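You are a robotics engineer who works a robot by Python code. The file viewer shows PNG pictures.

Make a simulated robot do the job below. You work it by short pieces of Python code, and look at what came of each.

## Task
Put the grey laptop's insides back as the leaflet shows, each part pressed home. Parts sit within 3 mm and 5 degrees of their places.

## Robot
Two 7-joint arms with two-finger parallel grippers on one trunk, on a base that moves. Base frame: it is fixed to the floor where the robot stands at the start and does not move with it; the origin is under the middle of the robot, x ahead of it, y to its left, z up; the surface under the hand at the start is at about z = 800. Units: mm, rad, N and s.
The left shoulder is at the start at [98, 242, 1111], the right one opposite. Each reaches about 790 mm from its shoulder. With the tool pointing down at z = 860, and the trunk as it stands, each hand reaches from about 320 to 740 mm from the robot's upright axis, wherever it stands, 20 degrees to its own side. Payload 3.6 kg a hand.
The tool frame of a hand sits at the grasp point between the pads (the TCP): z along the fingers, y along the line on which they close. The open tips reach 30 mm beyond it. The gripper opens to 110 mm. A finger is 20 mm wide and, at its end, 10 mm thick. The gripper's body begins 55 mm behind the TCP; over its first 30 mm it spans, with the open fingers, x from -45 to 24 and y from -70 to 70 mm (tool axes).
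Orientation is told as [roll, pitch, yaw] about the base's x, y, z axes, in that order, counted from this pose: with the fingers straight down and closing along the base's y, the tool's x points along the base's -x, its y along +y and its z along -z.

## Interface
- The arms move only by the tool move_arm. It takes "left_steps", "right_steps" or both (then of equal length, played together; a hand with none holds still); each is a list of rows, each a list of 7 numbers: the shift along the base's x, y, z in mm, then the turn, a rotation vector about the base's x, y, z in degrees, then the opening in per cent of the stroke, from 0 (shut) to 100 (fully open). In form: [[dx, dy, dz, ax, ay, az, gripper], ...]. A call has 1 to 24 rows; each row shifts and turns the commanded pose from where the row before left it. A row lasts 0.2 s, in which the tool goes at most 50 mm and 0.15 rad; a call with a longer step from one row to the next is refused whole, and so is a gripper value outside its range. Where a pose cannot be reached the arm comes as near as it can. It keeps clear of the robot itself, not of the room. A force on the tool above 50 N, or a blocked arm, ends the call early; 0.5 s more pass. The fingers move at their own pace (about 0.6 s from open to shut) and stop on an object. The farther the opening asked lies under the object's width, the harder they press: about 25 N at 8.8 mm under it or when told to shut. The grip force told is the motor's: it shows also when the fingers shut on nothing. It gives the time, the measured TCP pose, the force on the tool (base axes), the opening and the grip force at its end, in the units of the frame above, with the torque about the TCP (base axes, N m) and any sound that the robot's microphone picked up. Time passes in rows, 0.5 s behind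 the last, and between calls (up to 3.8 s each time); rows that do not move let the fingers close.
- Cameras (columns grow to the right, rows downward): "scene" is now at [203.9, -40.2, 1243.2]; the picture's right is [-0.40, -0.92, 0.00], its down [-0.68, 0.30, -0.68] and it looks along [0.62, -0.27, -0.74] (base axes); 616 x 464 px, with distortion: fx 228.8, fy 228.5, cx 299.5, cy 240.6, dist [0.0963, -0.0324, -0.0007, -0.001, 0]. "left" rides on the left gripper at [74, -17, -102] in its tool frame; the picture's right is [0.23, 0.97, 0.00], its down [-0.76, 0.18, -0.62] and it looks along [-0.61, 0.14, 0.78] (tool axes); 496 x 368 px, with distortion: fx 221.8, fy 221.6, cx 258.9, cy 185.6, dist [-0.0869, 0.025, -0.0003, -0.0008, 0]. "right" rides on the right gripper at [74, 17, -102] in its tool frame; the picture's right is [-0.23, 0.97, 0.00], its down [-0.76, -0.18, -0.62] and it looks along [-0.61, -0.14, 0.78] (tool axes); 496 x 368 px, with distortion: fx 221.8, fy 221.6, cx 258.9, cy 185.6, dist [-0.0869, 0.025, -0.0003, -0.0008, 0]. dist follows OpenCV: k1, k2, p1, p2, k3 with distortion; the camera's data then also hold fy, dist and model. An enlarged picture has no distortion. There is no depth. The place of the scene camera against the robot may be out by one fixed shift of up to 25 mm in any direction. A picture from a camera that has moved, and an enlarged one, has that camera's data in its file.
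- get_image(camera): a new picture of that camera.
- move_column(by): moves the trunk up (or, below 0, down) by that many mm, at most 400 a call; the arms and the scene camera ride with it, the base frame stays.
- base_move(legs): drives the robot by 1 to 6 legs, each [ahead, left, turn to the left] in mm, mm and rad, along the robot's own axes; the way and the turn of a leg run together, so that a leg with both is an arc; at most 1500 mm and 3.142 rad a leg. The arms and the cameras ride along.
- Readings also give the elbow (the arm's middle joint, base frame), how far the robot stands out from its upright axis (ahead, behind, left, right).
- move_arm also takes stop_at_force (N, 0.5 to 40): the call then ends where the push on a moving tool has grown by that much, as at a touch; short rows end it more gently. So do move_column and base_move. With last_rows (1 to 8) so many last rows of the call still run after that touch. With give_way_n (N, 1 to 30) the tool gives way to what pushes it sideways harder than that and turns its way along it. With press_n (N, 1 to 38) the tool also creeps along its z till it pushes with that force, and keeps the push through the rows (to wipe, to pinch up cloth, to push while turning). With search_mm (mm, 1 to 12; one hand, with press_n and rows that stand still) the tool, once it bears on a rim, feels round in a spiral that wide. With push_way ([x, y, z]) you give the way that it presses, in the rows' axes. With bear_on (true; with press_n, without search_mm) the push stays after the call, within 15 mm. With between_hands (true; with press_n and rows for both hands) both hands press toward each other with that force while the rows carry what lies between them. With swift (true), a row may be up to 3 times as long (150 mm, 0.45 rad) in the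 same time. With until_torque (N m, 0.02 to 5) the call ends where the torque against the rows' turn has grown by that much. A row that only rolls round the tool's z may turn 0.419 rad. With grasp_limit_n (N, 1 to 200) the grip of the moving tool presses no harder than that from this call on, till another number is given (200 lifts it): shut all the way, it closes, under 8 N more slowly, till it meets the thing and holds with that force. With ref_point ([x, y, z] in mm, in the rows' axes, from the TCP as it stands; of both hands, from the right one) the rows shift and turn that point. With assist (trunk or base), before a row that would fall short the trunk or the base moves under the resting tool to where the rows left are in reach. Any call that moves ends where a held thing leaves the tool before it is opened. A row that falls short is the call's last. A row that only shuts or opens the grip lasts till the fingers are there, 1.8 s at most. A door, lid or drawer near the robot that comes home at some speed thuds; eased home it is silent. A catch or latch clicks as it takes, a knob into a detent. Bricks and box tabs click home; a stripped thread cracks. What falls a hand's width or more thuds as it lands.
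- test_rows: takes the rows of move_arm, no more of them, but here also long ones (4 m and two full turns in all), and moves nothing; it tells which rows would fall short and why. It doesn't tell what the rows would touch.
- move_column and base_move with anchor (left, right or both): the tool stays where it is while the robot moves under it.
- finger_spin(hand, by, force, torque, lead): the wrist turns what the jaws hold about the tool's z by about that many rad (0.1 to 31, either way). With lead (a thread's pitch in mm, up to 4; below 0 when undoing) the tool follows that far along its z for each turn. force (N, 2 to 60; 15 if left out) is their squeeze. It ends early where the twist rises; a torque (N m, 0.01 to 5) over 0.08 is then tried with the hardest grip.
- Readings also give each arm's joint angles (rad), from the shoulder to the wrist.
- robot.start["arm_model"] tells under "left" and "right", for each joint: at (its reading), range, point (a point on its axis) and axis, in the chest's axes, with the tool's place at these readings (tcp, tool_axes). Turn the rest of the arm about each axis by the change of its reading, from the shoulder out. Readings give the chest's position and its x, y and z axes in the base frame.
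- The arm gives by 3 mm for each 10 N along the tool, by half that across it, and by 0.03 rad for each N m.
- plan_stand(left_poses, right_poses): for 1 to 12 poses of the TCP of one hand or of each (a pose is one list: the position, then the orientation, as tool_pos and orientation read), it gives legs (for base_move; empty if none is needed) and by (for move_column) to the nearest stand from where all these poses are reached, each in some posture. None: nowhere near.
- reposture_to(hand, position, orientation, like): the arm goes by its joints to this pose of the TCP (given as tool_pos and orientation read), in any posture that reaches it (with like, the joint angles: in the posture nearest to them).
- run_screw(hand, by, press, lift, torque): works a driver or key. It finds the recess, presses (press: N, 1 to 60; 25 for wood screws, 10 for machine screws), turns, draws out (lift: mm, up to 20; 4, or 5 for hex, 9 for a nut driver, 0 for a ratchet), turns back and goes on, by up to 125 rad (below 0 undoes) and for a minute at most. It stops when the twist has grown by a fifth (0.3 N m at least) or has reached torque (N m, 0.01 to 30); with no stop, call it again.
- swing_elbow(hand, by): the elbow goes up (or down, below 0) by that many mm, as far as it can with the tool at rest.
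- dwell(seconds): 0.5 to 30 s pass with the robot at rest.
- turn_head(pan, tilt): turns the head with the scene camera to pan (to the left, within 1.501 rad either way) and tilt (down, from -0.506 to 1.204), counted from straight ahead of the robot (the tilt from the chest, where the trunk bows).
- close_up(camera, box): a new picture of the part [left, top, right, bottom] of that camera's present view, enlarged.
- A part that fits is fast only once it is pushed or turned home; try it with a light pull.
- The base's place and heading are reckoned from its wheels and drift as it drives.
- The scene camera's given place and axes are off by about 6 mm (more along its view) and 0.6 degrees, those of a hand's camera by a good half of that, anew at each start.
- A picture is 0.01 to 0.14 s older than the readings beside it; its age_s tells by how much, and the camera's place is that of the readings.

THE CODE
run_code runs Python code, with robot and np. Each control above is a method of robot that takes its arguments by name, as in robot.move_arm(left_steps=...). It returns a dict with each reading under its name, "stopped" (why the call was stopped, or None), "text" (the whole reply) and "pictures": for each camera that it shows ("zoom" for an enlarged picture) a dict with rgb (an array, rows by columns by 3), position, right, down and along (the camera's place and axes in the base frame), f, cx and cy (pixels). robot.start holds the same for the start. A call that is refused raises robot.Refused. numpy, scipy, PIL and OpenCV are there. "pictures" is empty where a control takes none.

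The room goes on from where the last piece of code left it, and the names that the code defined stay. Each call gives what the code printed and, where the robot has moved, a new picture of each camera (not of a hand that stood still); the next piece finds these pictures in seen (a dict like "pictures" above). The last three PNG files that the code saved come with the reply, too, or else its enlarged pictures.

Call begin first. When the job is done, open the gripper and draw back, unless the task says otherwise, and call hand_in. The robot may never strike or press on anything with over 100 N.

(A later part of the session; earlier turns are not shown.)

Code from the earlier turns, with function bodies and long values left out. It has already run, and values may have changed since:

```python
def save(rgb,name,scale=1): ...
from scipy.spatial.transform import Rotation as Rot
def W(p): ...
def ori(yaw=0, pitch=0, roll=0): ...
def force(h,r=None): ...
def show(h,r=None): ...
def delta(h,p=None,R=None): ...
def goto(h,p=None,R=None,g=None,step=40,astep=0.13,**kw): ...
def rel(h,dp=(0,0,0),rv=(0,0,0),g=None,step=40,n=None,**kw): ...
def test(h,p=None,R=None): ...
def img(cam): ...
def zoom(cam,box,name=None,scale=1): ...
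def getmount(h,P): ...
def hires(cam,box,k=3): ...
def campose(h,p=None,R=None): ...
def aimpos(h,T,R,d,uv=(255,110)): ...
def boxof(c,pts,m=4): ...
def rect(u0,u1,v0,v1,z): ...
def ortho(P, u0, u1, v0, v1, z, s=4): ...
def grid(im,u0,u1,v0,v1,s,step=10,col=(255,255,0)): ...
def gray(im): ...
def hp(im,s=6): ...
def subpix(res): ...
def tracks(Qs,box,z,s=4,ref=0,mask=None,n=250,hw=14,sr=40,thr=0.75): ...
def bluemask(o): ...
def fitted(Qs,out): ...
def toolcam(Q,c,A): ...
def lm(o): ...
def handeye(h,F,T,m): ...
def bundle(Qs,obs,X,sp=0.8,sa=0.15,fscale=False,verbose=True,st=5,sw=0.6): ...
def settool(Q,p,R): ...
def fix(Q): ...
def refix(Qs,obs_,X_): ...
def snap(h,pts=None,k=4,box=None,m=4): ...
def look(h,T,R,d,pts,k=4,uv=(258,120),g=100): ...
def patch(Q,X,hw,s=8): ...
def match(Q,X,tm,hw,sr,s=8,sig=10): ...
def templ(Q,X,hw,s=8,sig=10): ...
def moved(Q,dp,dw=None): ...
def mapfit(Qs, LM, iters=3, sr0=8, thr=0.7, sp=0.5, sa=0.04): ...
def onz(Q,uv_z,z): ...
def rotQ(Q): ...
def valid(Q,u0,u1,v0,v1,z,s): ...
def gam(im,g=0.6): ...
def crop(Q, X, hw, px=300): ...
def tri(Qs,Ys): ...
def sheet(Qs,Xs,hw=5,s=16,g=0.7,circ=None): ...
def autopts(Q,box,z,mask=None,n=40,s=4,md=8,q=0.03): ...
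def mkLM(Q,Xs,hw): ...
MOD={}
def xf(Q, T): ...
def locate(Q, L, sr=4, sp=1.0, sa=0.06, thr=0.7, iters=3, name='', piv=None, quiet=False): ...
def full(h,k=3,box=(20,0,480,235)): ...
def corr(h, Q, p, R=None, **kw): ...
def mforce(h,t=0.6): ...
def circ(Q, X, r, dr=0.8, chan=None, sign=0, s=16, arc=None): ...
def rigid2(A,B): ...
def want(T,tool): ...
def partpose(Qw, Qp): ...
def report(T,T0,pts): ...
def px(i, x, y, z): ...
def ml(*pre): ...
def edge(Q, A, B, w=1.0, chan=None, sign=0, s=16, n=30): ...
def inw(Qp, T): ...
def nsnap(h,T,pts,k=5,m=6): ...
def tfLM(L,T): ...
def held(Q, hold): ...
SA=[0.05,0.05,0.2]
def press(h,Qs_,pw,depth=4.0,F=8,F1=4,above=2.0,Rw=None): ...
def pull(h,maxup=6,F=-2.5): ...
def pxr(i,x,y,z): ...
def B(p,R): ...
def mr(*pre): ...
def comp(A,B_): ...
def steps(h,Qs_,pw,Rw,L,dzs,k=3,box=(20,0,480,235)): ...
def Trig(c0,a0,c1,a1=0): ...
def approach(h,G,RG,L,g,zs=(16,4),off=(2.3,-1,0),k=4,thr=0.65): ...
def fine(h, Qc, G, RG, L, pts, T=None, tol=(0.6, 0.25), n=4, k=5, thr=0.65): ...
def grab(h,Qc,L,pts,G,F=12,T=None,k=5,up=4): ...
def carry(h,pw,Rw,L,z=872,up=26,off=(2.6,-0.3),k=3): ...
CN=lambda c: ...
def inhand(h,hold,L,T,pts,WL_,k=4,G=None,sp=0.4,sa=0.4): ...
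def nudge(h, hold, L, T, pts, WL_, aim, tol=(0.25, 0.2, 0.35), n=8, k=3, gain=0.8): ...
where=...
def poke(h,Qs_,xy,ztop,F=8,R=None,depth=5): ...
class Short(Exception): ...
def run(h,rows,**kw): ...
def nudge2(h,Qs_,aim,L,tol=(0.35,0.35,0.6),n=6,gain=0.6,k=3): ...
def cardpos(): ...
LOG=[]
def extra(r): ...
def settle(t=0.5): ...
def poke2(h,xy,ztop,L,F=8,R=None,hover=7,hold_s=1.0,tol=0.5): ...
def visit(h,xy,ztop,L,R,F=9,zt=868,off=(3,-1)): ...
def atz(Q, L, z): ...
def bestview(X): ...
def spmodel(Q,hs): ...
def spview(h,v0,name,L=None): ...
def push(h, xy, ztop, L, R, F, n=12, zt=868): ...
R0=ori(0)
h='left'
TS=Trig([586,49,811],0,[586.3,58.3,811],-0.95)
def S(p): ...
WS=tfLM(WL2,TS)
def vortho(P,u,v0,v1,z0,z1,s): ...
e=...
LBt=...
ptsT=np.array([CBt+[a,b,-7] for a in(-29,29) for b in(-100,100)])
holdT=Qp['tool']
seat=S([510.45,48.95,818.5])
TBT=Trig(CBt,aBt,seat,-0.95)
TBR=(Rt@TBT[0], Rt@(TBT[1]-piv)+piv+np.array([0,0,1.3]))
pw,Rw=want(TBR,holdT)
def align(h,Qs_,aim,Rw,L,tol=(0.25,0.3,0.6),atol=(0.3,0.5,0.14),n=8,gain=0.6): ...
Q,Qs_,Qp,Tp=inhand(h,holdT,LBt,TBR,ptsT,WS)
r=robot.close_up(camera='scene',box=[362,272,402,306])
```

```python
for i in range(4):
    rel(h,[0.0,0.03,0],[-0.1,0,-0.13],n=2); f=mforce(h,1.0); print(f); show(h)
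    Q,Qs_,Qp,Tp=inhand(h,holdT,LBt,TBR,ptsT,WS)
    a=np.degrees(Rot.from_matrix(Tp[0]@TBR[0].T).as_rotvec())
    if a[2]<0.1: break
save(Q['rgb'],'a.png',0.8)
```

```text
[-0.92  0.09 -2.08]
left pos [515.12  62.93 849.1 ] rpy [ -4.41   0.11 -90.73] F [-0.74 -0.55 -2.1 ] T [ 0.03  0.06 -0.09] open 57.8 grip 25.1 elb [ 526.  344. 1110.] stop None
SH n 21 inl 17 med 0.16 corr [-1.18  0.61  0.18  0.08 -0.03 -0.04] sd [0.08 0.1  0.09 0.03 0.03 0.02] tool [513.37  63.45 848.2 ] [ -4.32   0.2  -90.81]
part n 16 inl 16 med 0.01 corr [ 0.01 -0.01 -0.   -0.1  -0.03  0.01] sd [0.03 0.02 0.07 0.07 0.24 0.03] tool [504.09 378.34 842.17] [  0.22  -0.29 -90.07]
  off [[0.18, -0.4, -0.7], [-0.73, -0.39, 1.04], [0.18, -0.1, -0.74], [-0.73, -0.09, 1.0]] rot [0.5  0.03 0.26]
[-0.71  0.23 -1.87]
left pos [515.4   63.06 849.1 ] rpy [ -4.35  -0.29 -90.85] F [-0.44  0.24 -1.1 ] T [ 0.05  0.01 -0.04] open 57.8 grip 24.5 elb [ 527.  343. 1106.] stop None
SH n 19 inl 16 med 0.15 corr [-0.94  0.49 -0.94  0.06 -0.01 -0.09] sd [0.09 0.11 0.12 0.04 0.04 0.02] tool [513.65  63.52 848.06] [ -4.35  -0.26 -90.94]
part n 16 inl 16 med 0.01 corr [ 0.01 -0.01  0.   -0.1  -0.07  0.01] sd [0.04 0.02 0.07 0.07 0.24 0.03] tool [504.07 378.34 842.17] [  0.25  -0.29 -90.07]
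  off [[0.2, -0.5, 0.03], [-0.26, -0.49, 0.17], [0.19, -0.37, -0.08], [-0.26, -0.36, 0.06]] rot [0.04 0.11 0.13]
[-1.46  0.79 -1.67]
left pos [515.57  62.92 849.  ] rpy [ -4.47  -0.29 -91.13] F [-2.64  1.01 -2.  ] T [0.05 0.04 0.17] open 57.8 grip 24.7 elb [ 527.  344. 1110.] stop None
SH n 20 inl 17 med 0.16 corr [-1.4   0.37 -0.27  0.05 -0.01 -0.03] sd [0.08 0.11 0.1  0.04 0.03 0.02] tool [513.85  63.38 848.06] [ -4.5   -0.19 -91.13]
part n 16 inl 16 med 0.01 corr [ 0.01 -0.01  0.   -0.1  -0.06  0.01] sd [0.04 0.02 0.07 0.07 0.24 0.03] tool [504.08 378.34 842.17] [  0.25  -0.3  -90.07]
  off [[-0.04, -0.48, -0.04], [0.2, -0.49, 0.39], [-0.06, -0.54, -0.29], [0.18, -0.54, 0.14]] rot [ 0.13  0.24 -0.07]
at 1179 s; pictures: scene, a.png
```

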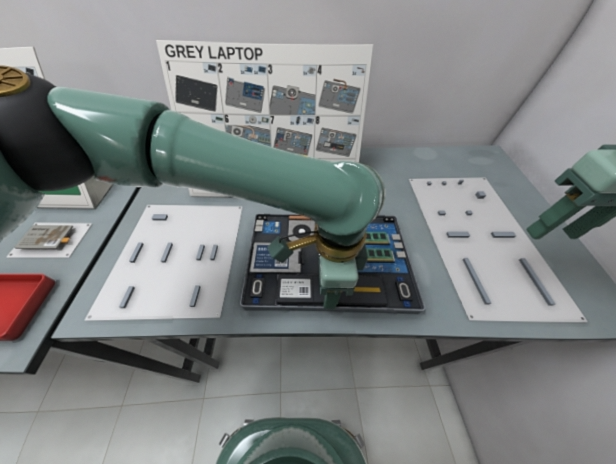

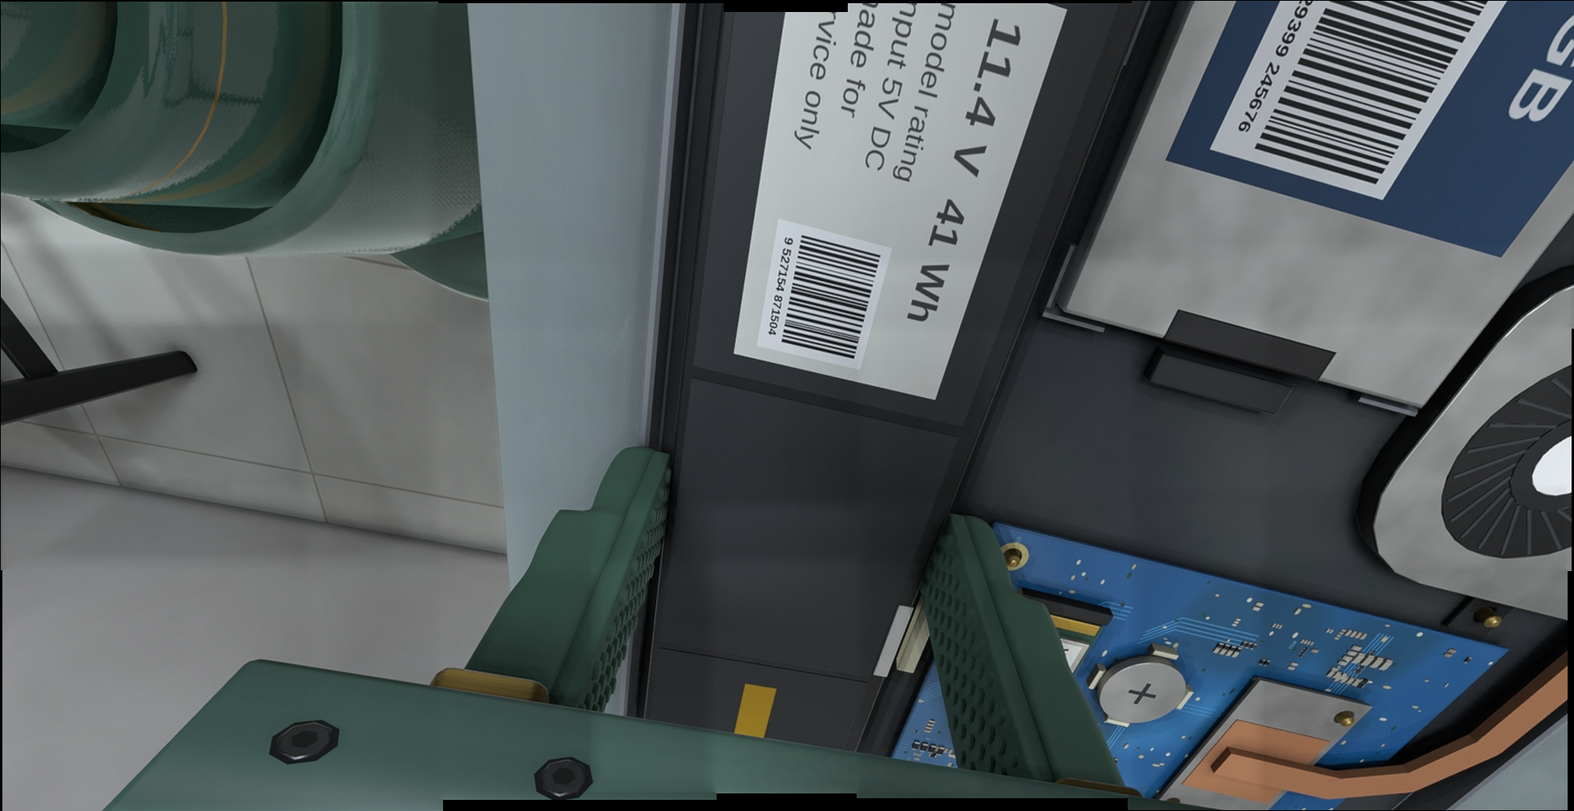

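```python
rel(h,[-0.12,0.25,0],n=2); print(mforce(h,0.8))
r=rel(h,[0,0,-0.8],n=4,stop_at_force=1.5); print(mforce(h,0.8))
Q,Qs_,Qp,Tp=inhand(h,holdT,LBt,TBR,ptsT,WS)
e=np.array([Tp[0]@p+Tp[1]-(TBR[0]@p+TBR[1]) for p in ptsT]); assert np.abs(e[:,:2]).max()<0.8
rel(h,g=55.8,n=6); print(mforce(h)); show(h)
r=rel(h,[0.8,0,12],n=12,stop_at_force=3); rel(h,[0,0,14],step=6); settle()
Q,Qs_,Qp,Tp=where(h,LBt,TBT,ptsT,WS)
save(Q['rgb'],'a.png',0.8)
```

```text
[-1.75 -0.08 -1.75]
  >> 1181.9 stopped in row 4 (left hand): the force on the tool changed by as much as was asked
[-0.95  0.23 -1.39]
SH n 21 inl 18 med 0.15 corr [-0.82 -0.03  0.1   0.08 -0.05 -0.02] sd [0.08 0.1  0.09 0.03 0.03 0.02] tool [513.35  63.69 848.29] [ -4.26  -0.14 -91.36]
part n 16 inl 16 med 0.02 corr [ 0.01 -0.01 -0.01 -0.1  -0.    0.01] sd [0.03 0.02 0.07 0.07 0.23 0.03] tool [504.1  378.34 842.16] [  0.19  -0.3  -90.07]
  off [[-0.8, -0.02, -0.06], [0.19, -0.04, 0.54], [-0.81, -0.29, -0.01], [0.19, -0.32, 0.59]] rot [ 0.17 -0.05 -0.29]
Traceback (most recent call last):
  File "code159", line 4, in <module>
    e=np.array([Tp[0]@p+Tp[1]-(TBR[0]@p+TBR[1]) for p in ptsT]); assert np.abs(e[:,:2]).max()<0.8
                                                                        ^^^^^^^^^^^^^^^^^^^^^^^^^
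AssertionError
at 1183 s; pictures: scene, 6105_zoom.png, 6106_zoom.png, 6107_zoom.png
```

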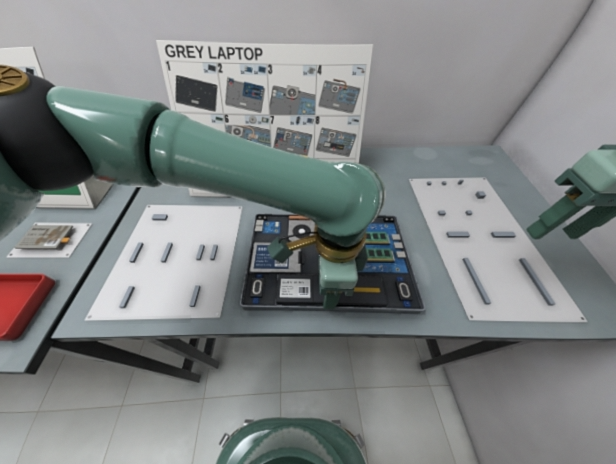

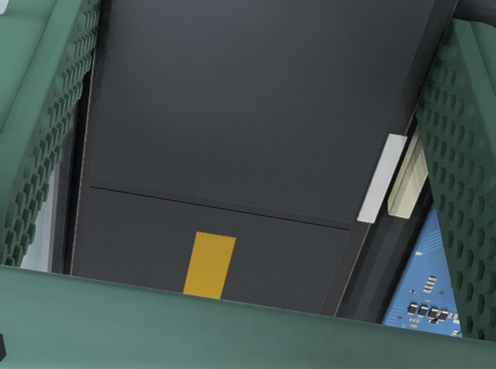

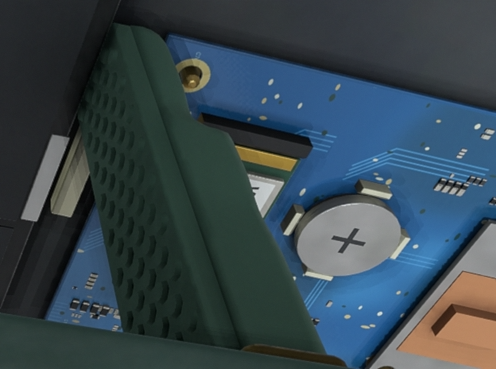

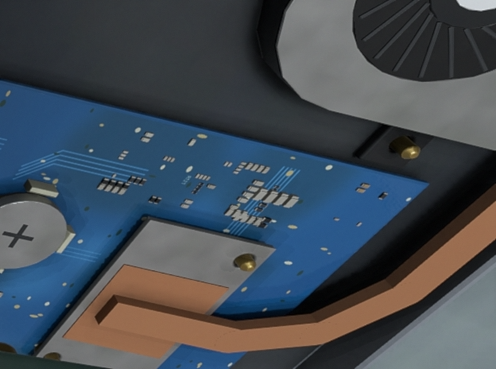

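```python
ok=False
for i in range(5):
    a=np.degrees(Rot.from_matrix(Tp[0]@TBR[0].T).as_rotvec())
    e=np.array([Tp[0]@p+Tp[1]-(TBR[0]@p+TBR[1]) for p in ptsT])
    if np.abs(e[:,0]).max()<0.38 and np.abs(e[:,1]).max()<0.5: ok=True; break
    rel(h,[0.1 if i<2 else 0,0,0],[0,0,-np.sign(a[2])*0.11],n=2); print(mforce(h,0.8)); show(h)
    Q,Qs_,Qp,Tp=inhand(h,holdT,LBt,TBR,ptsT,WS)
if ok:
    rel(h,g=55.8,n=6); print(mforce(h)); show(h)
    r=rel(h,[0.8,0,12],n=12,stop_at_force=3); rel(h,[0,0,14],step=6); settle()
    Q,Qs_,Qp,Tp=where(h,LBt,TBT,ptsT,WS)
save(Q['rgb'],'a.png',0.8)
```

```text
[-2.19 -0.62 -1.28]
left pos [513.91  63.93 848.6 ] rpy [ -4.24  -0.23 -91.3 ] F [-2.74  0.75 -1.4 ] T [0.07 0.07 0.13] open 57.8 grip 25.5 elb [ 526.  343. 1108.] stop None
SH n 21 inl 18 med 0.16 corr [-0.13  0.39 -0.38  0.08  0.01 -0.01] sd [0.08 0.1  0.1  0.03 0.03 0.02] tool [513.45  63.71 848.16] [ -4.19  -0.14 -91.28]
part n 16 inl 16 med 0.01 corr [ 0.01 -0.01 -0.   -0.1  -0.04  0.01] sd [0.03 0.02 0.07 0.07 0.24 0.03] tool [504.09 378.34 842.16] [  0.22  -0.3  -90.07]
  off [[-0.54, -0.04, -0.21], [0.2, -0.06, 0.39], [-0.54, -0.24, -0.12], [0.21, -0.26, 0.47]] rot [ 0.17 -0.09 -0.21]
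[-1.14  0.32 -1.75]
left pos [514.27  63.87 848.6 ] rpy [ -4.3    0.   -91.13] F [-0.87  0.49 -2.  ] T [0.03 0.01 0.11] open 57.8 grip 24.5 elb [ 526.  343. 1108.] stop None
SH n 20 inl 17 med 0.11 corr [-0.24  0.4  -0.5   0.05 -0.01  0.  ] sd [0.09 0.11 0.1  0.04 0.04 0.02] tool [513.75  63.6  848.08] [ -4.25  -0.02 -91.09]
part n 16 inl 16 med 0.01 corr [ 0.01 -0.01  0.   -0.1  -0.07  0.01] sd [0.04 0.02 0.07 0.07 0.24 0.03] tool [504.07 378.34 842.17] [  0.26  -0.3  -90.07]
  off [[0.08, -0.2, -0.45], [0.16, -0.2, 0.55], [0.08, -0.2, -0.46], [0.16, -0.2, 0.54]] rot [ 0.29  0.01 -0.02]
[ 0.27  0.01 -0.32]
left pos [514.42  64.26 848.8 ] rpy [ -4.41  -0.11 -91.08] F [ 0.13 -0.05  0.1 ] T [0.   0.04 0.  ] open 61.3 grip 0.1 elb [ 526.  344. 1110.] stop None
SH n 33 inl 31 med 0.10 corr [ 0.03 -0.37 -0.39  0.09 -0.06  0.02] sd [0.09 0.09 0.08 0.03 0.03 0.01] tool [515.42  63.91 873.97] [ -4.33  -0.03 -91.09]
part n 17 inl 17 med 0.01 corr [-0.05  0.21  0.57 -0.1  -0.01 -0.03] sd [0.03 0.02 0.07 0.05 0.24 0.02] tool [508.48 378.65 872.16] [ -4.32  -0.13 -90.09]
  off [[0.1, -0.23, -0.75], [0.0, -0.22, -0.38], [0.1, -0.2, -0.76], [0.0, -0.2, -0.4]] rot [0.11 0.01 0.03]
at 1191 s; pictures: scene, left, a.png
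```

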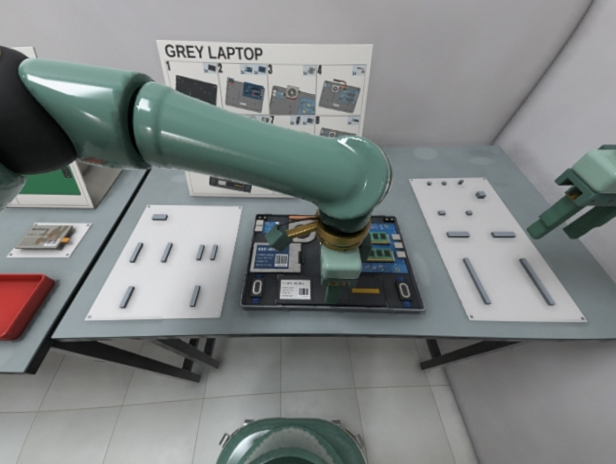

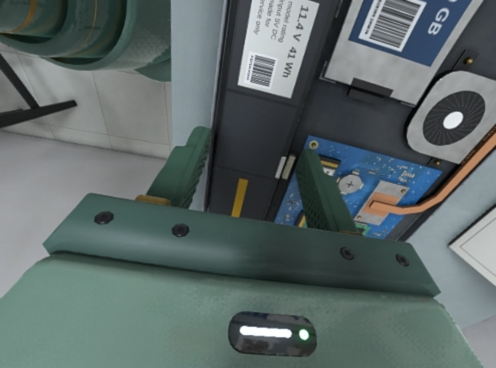

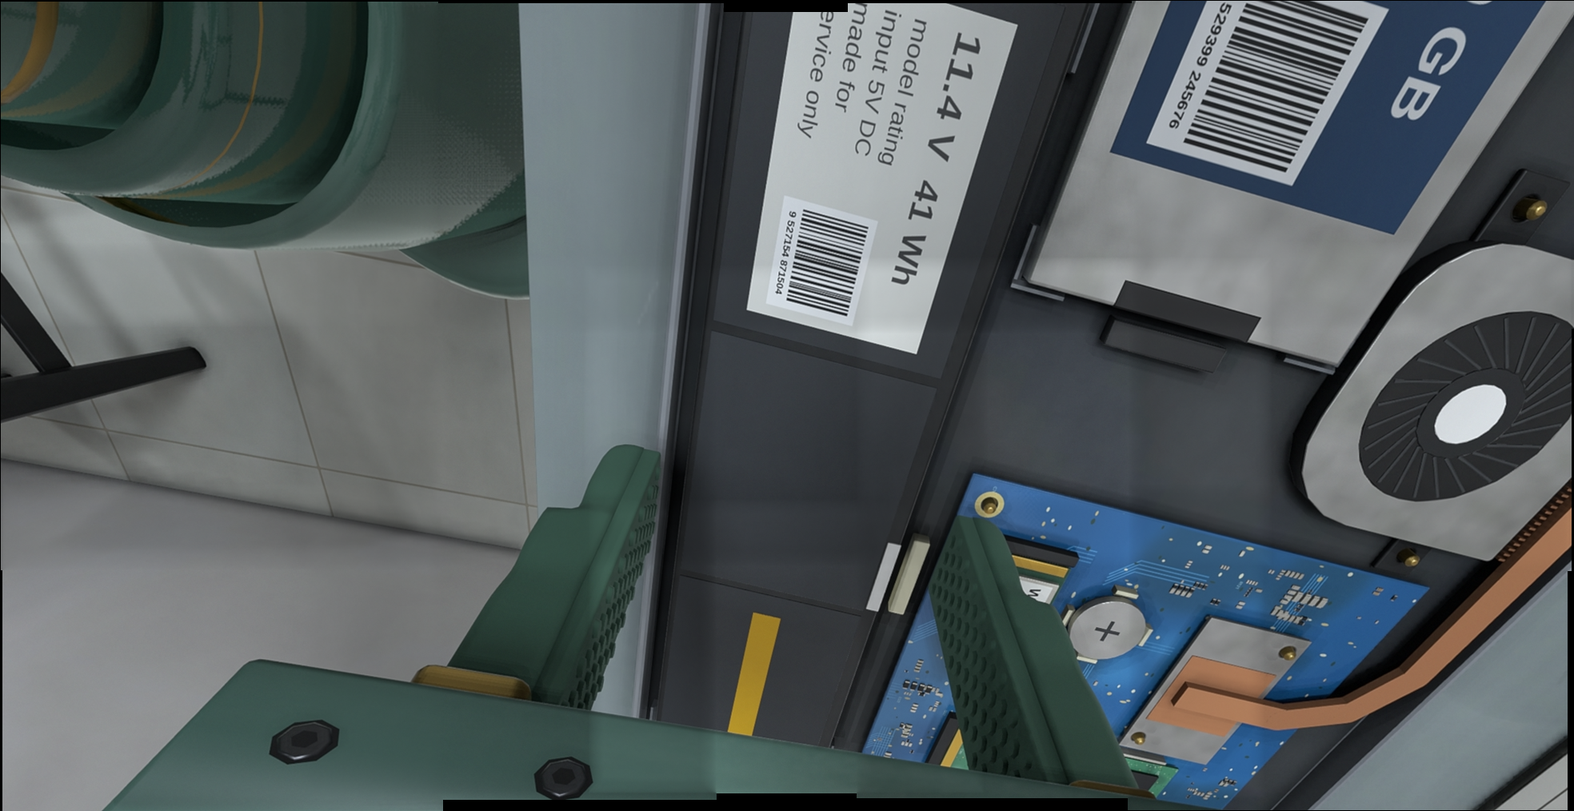

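```python
RP=ori(-90.95)
goto(h,[seat[0]+0.5,seat[1],870],RP,step=5); rel(h,g=0,n=8,grasp_limit_n=8); settle()
s_=poke2(h,seat[:2],818.2,WS,F=9,R=RP,tol=1.5)
r=rel(h,[0,0,22],n=10); settle()
Q,Qs_,Qp,Tp=where(h,LBt,TBT,ptsT,WS)
save(Q['rgb'],'a.png',0.8)
```

```text
corr [  0.24   0.19 -15.13] [ 0.18 -0.08 -0.02]
corr [ 0.39  0.06 -5.  ] [0. 0. 0.]
  >> 1204.9 heard: snap | stopped in row 15 (left hand): the force on the tool changed by as much as was asked
SNAP F [-0.53  0.39  1.73] tip at [510.95  59.57 818.07]
SH n 41 inl 35 med 0.09 corr [-1.12  0.56 -0.83  0.04  0.    0.03] sd [0.08 0.09 0.08 0.02 0.03 0.02] tool [510.68  59.56 870.09] [  0.41  -0.15 -90.94]
part n 13 inl 13 med 0.01 corr [ 0.14  0.25  0.46 -0.09  0.03 -0.05] sd [0.07 0.03 0.18 0.22 0.39 0.04] tool [504.05 374.22 868.17] [  0.38  -0.24 -89.97]
  off [[-0.06, -0.27, -0.63], [-0.23, -0.27, -0.32], [-0.06, -0.22, -0.6], [-0.23, -0.22, -0.28]] rot [ 0.09 -0.03  0.05]
at 1209 s; pictures: scene, left, a.png
```

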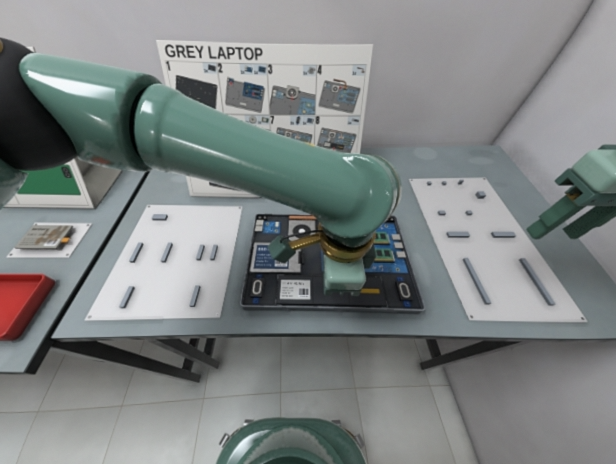

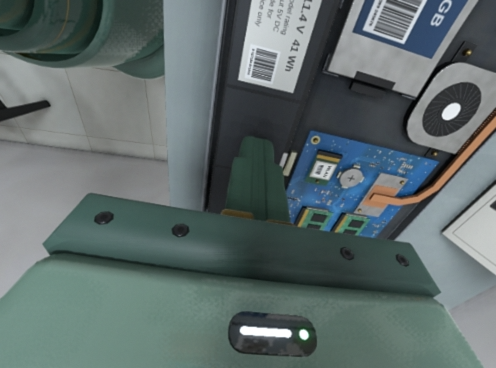

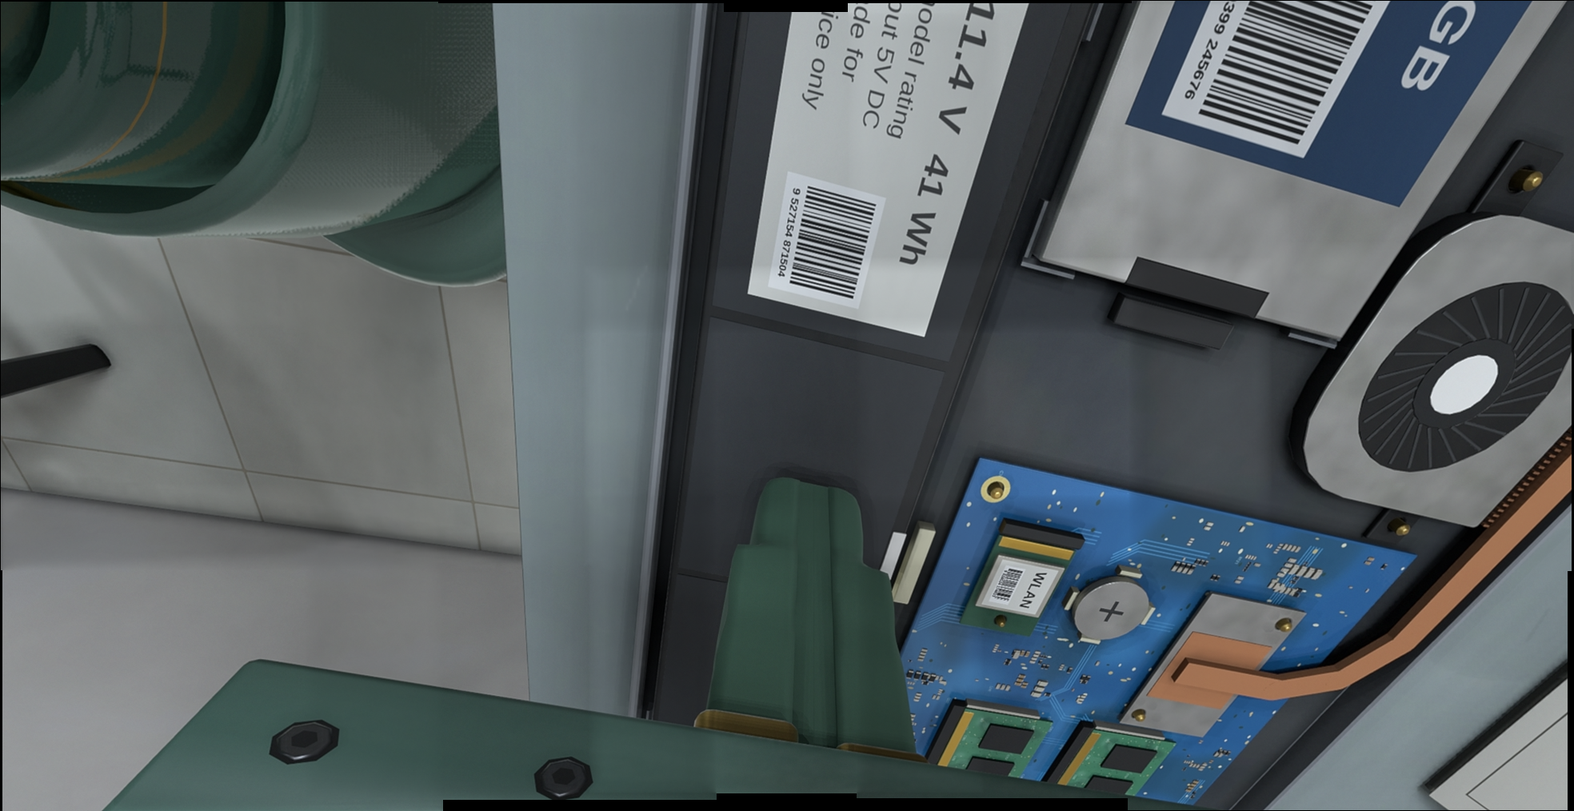

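```python
MOD['BATs']=tfLM(LBt,Tp); WS2=WS+MOD['BATs']
RP0=ori(-0.95)
rel(h,[0,0,12],n=4); goto(h,[560,130,882],ori(-45),step=20); goto(h,[583,165,875],RP0,step=20)
res={}
for nm,xy,z in (('SSD',(580.8,155.6),818.3),('left speaker',(512.4,186.4),819.0),('IO',(662,196.5),819.6),('FAN',(648,103.7),819)):
    print(nm); res[nm]=visit(h,S(xy)[:2],z,WS2,RP0,F=8,off=(1,0))
print(res)
rel(h,[0,0,45],step=10); goto(h,[560,380,960],R0,step=30); show(h)
```

```text
SSD
corr [ -0.5   -0.46 -13.41] [0.01 0.27 0.25]
corr [-0.26 -0.51 -5.15] [0. 0. 0.]
  >> 1221.3 stopped in row 14 (left hand): the force on the tool changed by as much as was asked
no snap F [0.2  0.32 1.83] tip at [582.7  164.33 818.2 ]
left speaker
corr [  0.21  -0.24 -11.8 ] [ 0.03 -0.29 -0.25]
corr [-0.42 -0.66 -4.57] [0. 0. 0.]
  >> 1232.7 stopped in row 16 (left hand): the force on the tool changed by as much as was asked
no snap F [-0.06 -0.16  1.53] tip at [515.2  196.24 818.95]
IO
corr [ -0.04  -0.91 -11.16] [-0.12  0.21 -0.15]
corr [ 0.5   0.19 -5.15] [0. 0. 0.]
  >> 1245.2 stopped in row 19 (left hand): the force on the tool changed by as much as was asked
no snap F [-0.83  0.65  1.53] tip at [664.89 204.61 819.66]
FAN
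corr [  0.49  -1.55 -12.71] [-0.2   0.28  0.29]
corr [ 0.25  0.07 -5.06] [0. 0. 0.]
  >> 1257.9 stopped in row 21 (left hand): the force on the tool changed by as much as was asked
no snap F [0.98 0.23 1.76] tip at [650.28 112.2  818.33]
{'SSD': False, 'left speaker': False, 'IO': False, 'FAN': False}
left pos [562.42 380.2  961.3 ] rpy [ 0.    0.11 -0.2 ] F [ 0.55 -0.74  0.3 ] T [0.01 0.   0.  ] open 0.3 grip 11.0 elb [ 398.  615. 1209.] stop None
at 1264 s; pictures: scene, left, 6469_zoom.png, 6470_zoom.png, 6471_zoom.png
```

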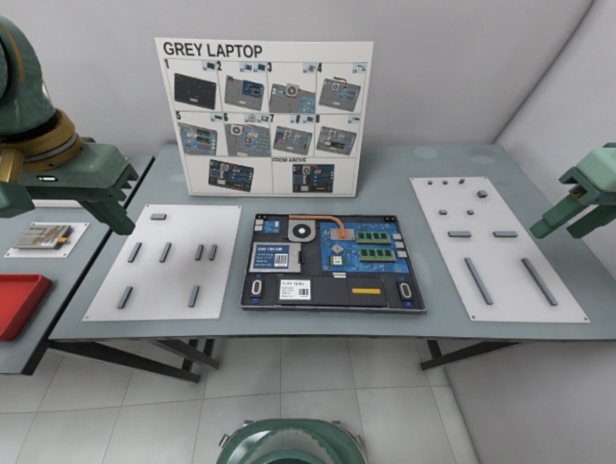

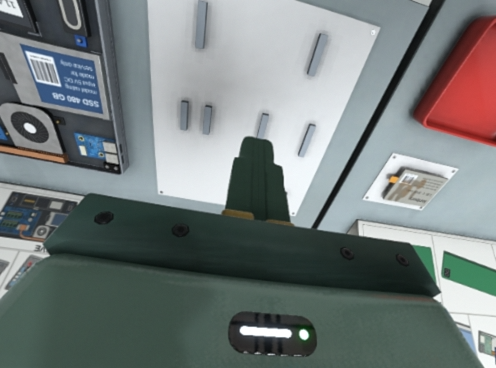

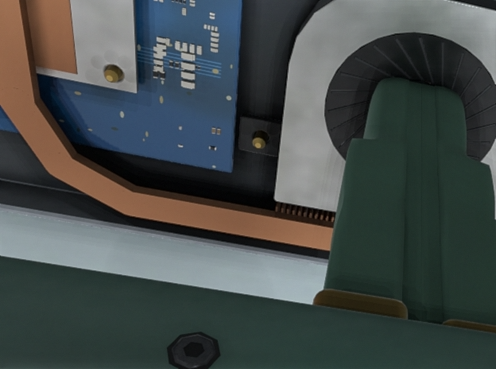

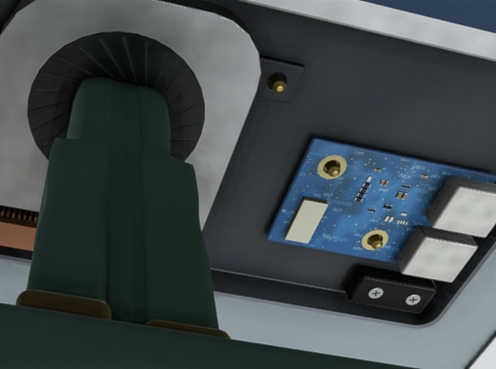

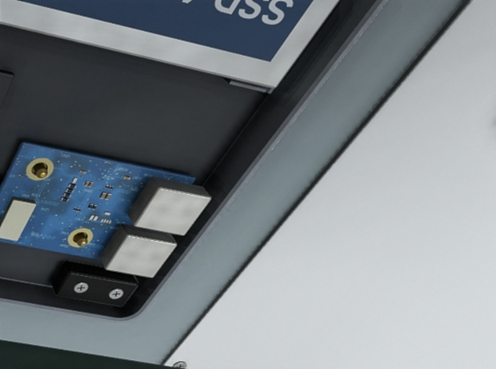

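```python
h='right'
rel(h,g=0,n=8,grasp_limit_n=8); goto(h,[600,-80,920],RP0,step=30); goto(h,[665,-37,880],RP0,step=20)
res={}
for nm,xy,z in (('MB',(664,-45),814.4),('HP',(644,13.5),820.6),('RA',(637.5,-50.5),818),('RB',(593.5,-50.5),818),('coin',(602.1,28.9),818.5),('WLAN',(574.1,31.8),817.9),('right speaker',(512.4,-88.45),819.2)):
    print(nm); res[nm]=visit(h,S(xy)[:2],z,WS2,RP0,F=8,off=(1,0))
print(res)
rel(h,[0,0,30],step=8); settle(); show(h)
```

```text
MB
corr [  1.97  -0.93 -16.89] [-0.01  0.41 -0.02]
corr [-0.31  0.12 -5.02] [0. 0. 0.]
  >> 1279.7 stopped in row 19 (right hand): the force on the tool changed by as much as was asked
no snap F [-0.51  0.    1.64] tip at [662.74 -36.31 814.36]
HP
corr [  0.34  -0.09 -10.82] [ 0.03 -0.19  0.03]
corr [-0.24 -0.2  -5.04] [0. 0. 0.]
  >> 1291.5 stopped in row 20 (right hand): the force on the tool changed by as much as was asked
no snap F [ 0.81 -0.3   1.76] tip at [643.56  21.51 820.59]
RA
corr [  0.36  -1.35 -13.66] [-0.14  0.29 -0.06]
corr [-0.14  0.67 -5.07] [0. 0. 0.]
  >> 1303.5 stopped in row 20 (right hand): the force on the tool changed by as much as was asked
no snap F [ 0.7  -0.43  1.84] tip at [635.97 -41.59 817.98]
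RB
corr [ -0.36  -1.49 -13.75] [ 0.31 -0.08 -0.05]
corr [-0.58  0.17 -4.77] [0. 0. 0.]
  >> 1315.3 stopped in row 20 (right hand): the force on the tool changed by as much as was asked
no snap F [-0.74 -0.4   1.82] tip at [592.4  -40.78 817.96]
coin
corr [  1.18  -0.32 -13.06] [-0.03  0.34 -0.03]
corr [ 0.5   0.33 -4.7 ] [0. 0. 0.]
  >> 1328.0 stopped in row 20 (right hand): the force on the tool changed by as much as was asked
no snap F [-0.82 -0.44  1.69] tip at [602.67  38.17 818.64]
WLAN
corr [  0.76  -0.43 -14.43] [ 0.48  0.41 -0.07]
corr [-0.15 -0.22 -4.96] [0. 0. 0.]
  >> 1339.2 stopped in row 18 (right hand): the force on the tool changed by as much as was asked
no snap F [0.36 0.62 1.36] tip at [573.95  41.33 817.97]
right speaker
corr [  0.66  -2.16 -12.45] [-0.34 -0.12 -0.03]
corr [ 0.76  0.62 -4.19] [0. 0. 0.]
  >> 1351.7 stopped in row 20 (right hand): the force on the tool changed by as much as was asked
no snap F [ 0.48 -0.07  1.54] tip at [511.04 -77.9  819.13]
{'MB': False, 'HP': False, 'RA': False, 'RB': False, 'coin': False, 'WLAN': False, 'right speaker': False}
right pos [512.06 -78.03 887.8 ] rpy [-0.34  0.11 -0.95] F [-0.69 -0.42  0.5 ] T [0.04 0.03 0.02] open 0.0 grip 5.8 elb [ 417. -337. 1164.] stop None
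at 1355 s; pictures: scene, right, 6880_zoom.png, 6881_zoom.png, 6882_zoom.png
```

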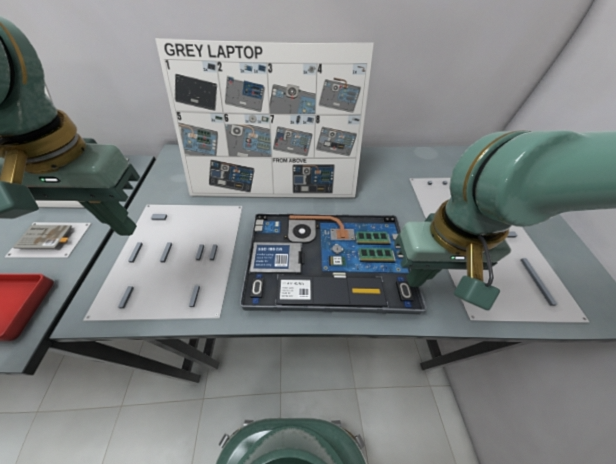

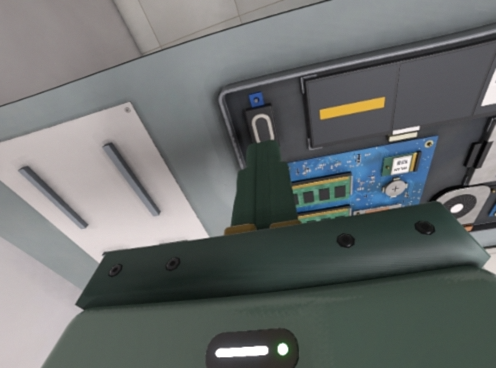

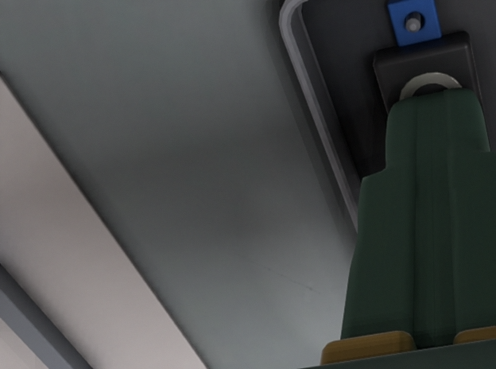

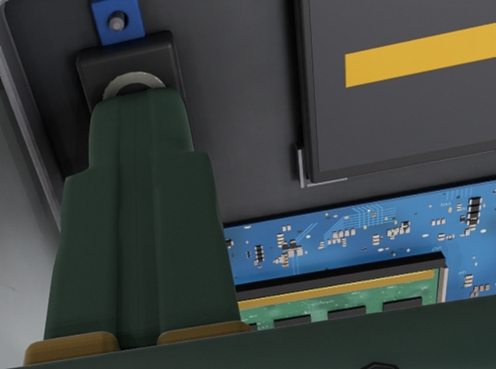

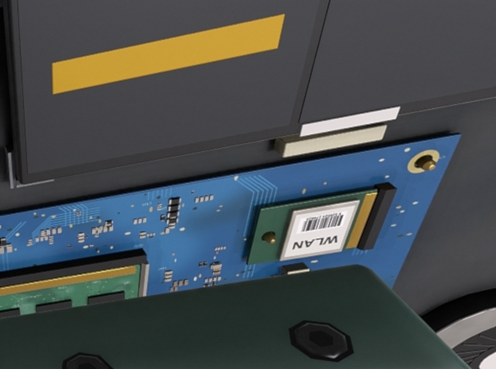

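```python
rel(h,[0,0,40],step=10); goto(h,[610,45,1000],RP0,step=25); rel(h,g=100,n=5,grasp_limit_n=200); settle()
Q=full(h,4,(20,0,480,215)); Qs_=locate(Q,WS2,name='SH',sa=SA,sp=3,sr=6)
save(ortho(xf(Qs_,TS),465,705,-125,225,818,4.2),'a.png')
goto(h,[480,-230,1010],R0,step=30)
goto('left',[480,400,1010],R0,step=30); rel('left',g=100,n=5,grasp_limit_n=200); settle(1.0)
show('left'); show('right')
r=robot.close_up(camera='scene',box=[232,200,436,322]); save(r['pictures']['zoom']['rgb'],'b.png',2)
print(LOG[-3:])
```

```text
SH n 95 inl 87 med 0.09 corr [-1.03  0.64  0.45 -0.02 -0.02  0.11] sd [0.12 0.09 0.05 0.02 0.02 0.01] tool [609.31  44.77 999.16] [ 0.1  -0.05 -0.88]
left pos [ 481.18  400.58 1008.7 ] rpy [-0.17 -0.06  0.25] F [ 0.93 -0.13  0.  ] T [-0.    0.01 -0.01] open 109.9 grip 0.0 elb [ 336.  653. 1211.] stop None
right pos [ 481.62 -230.76 1009.9 ] rpy [0.06 0.23 0.02] F [-0.38 -0.39 -0.1 ] T [ 0.03  0.   -0.01] open 109.7 grip 0.0 elb [ 264. -412. 1142.] stop None
[(1328.0, ['stopped in row 20 (right hand): the force on the tool changed by as much as was asked']), (1339.2, ['stopped in row 18 (right hand): the force on the tool changed by as much as was asked']), (1351.7, ['stopped in row 20 (right hand): the force on the tool changed by as much as was asked'])]
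at 1367 s; pictures: scene, right, left, a.png, b.png
```

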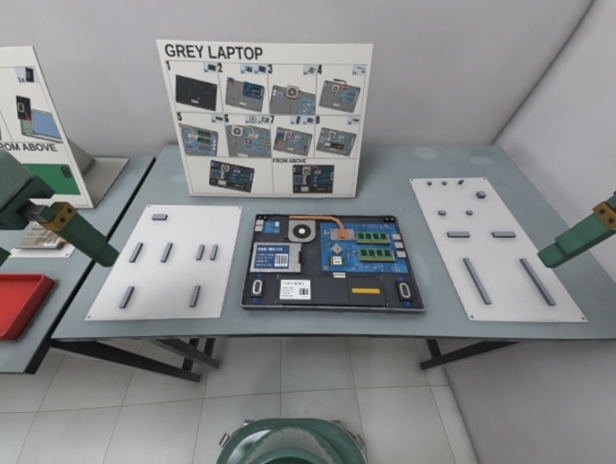

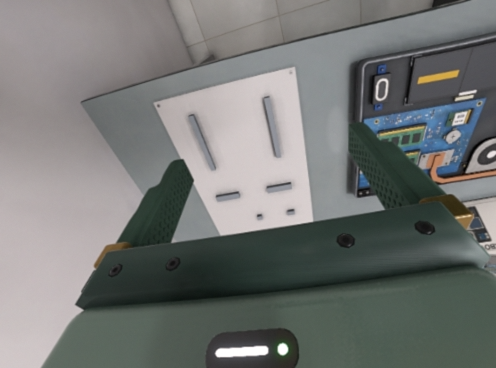

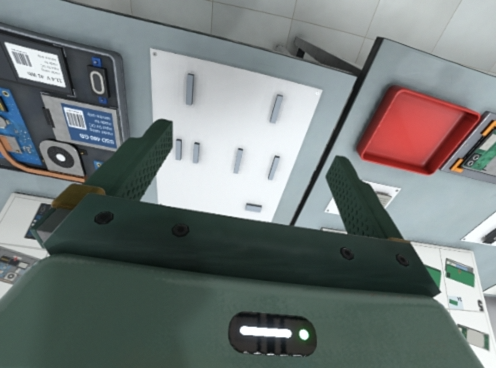

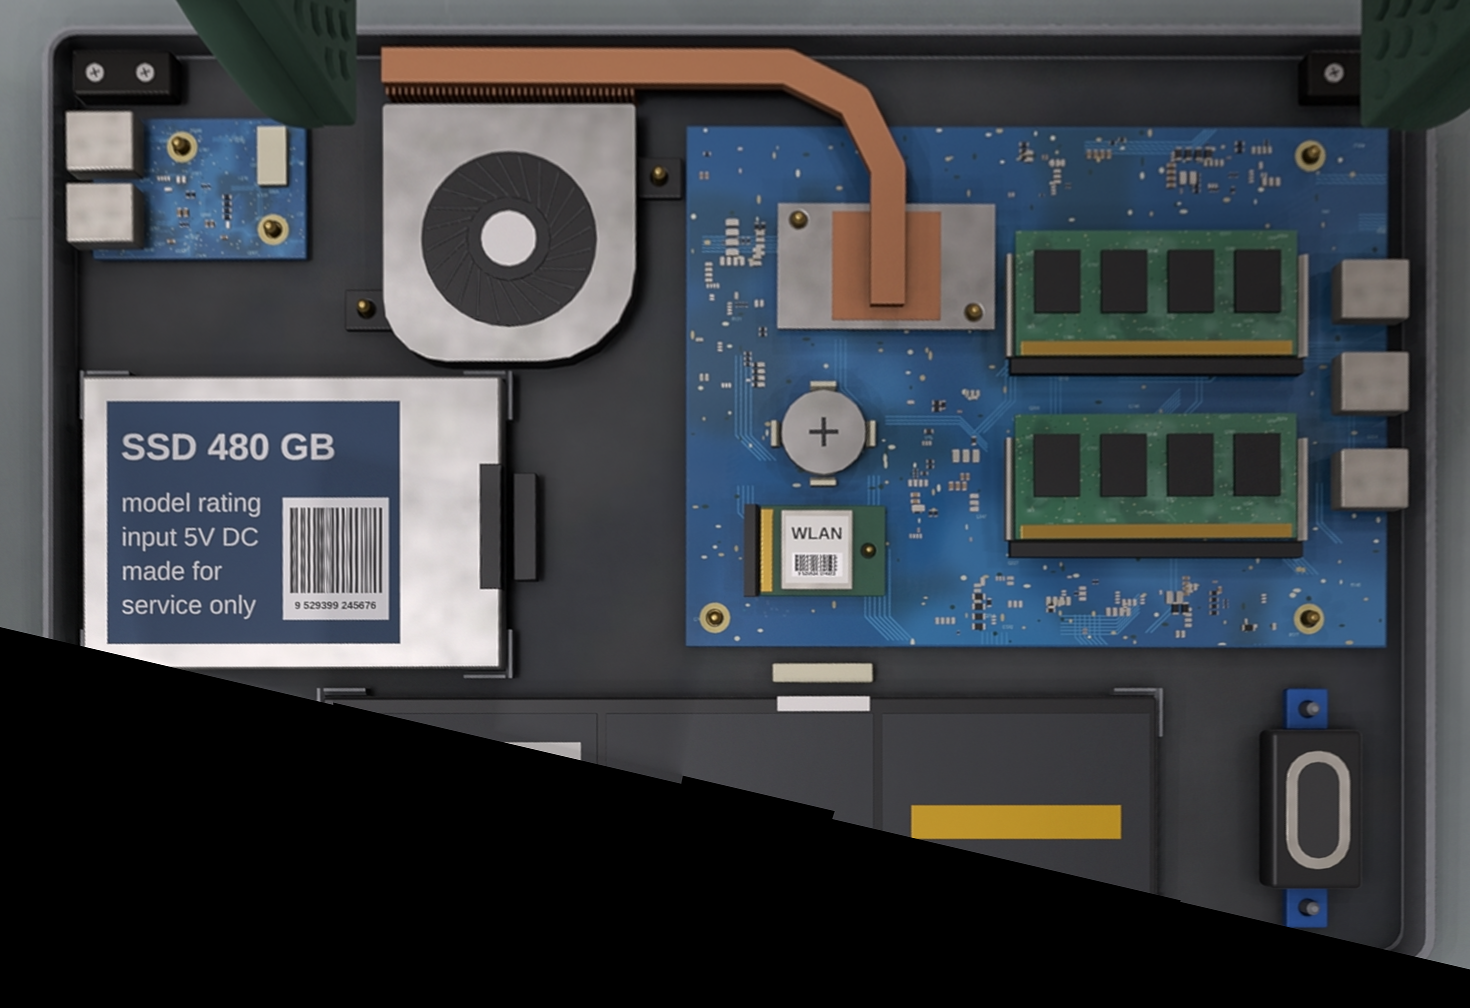

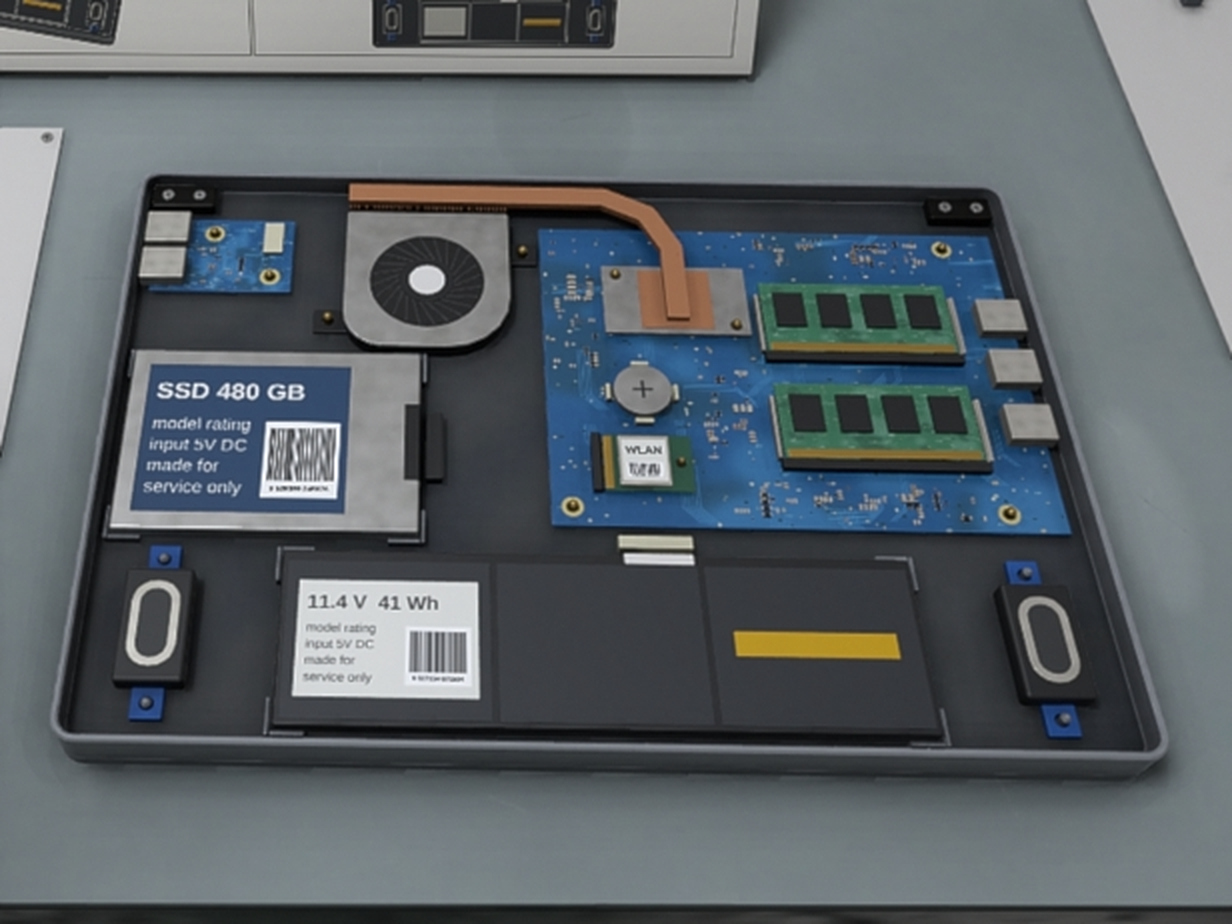

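Request:
hand_in()

```text
Handed in.
```

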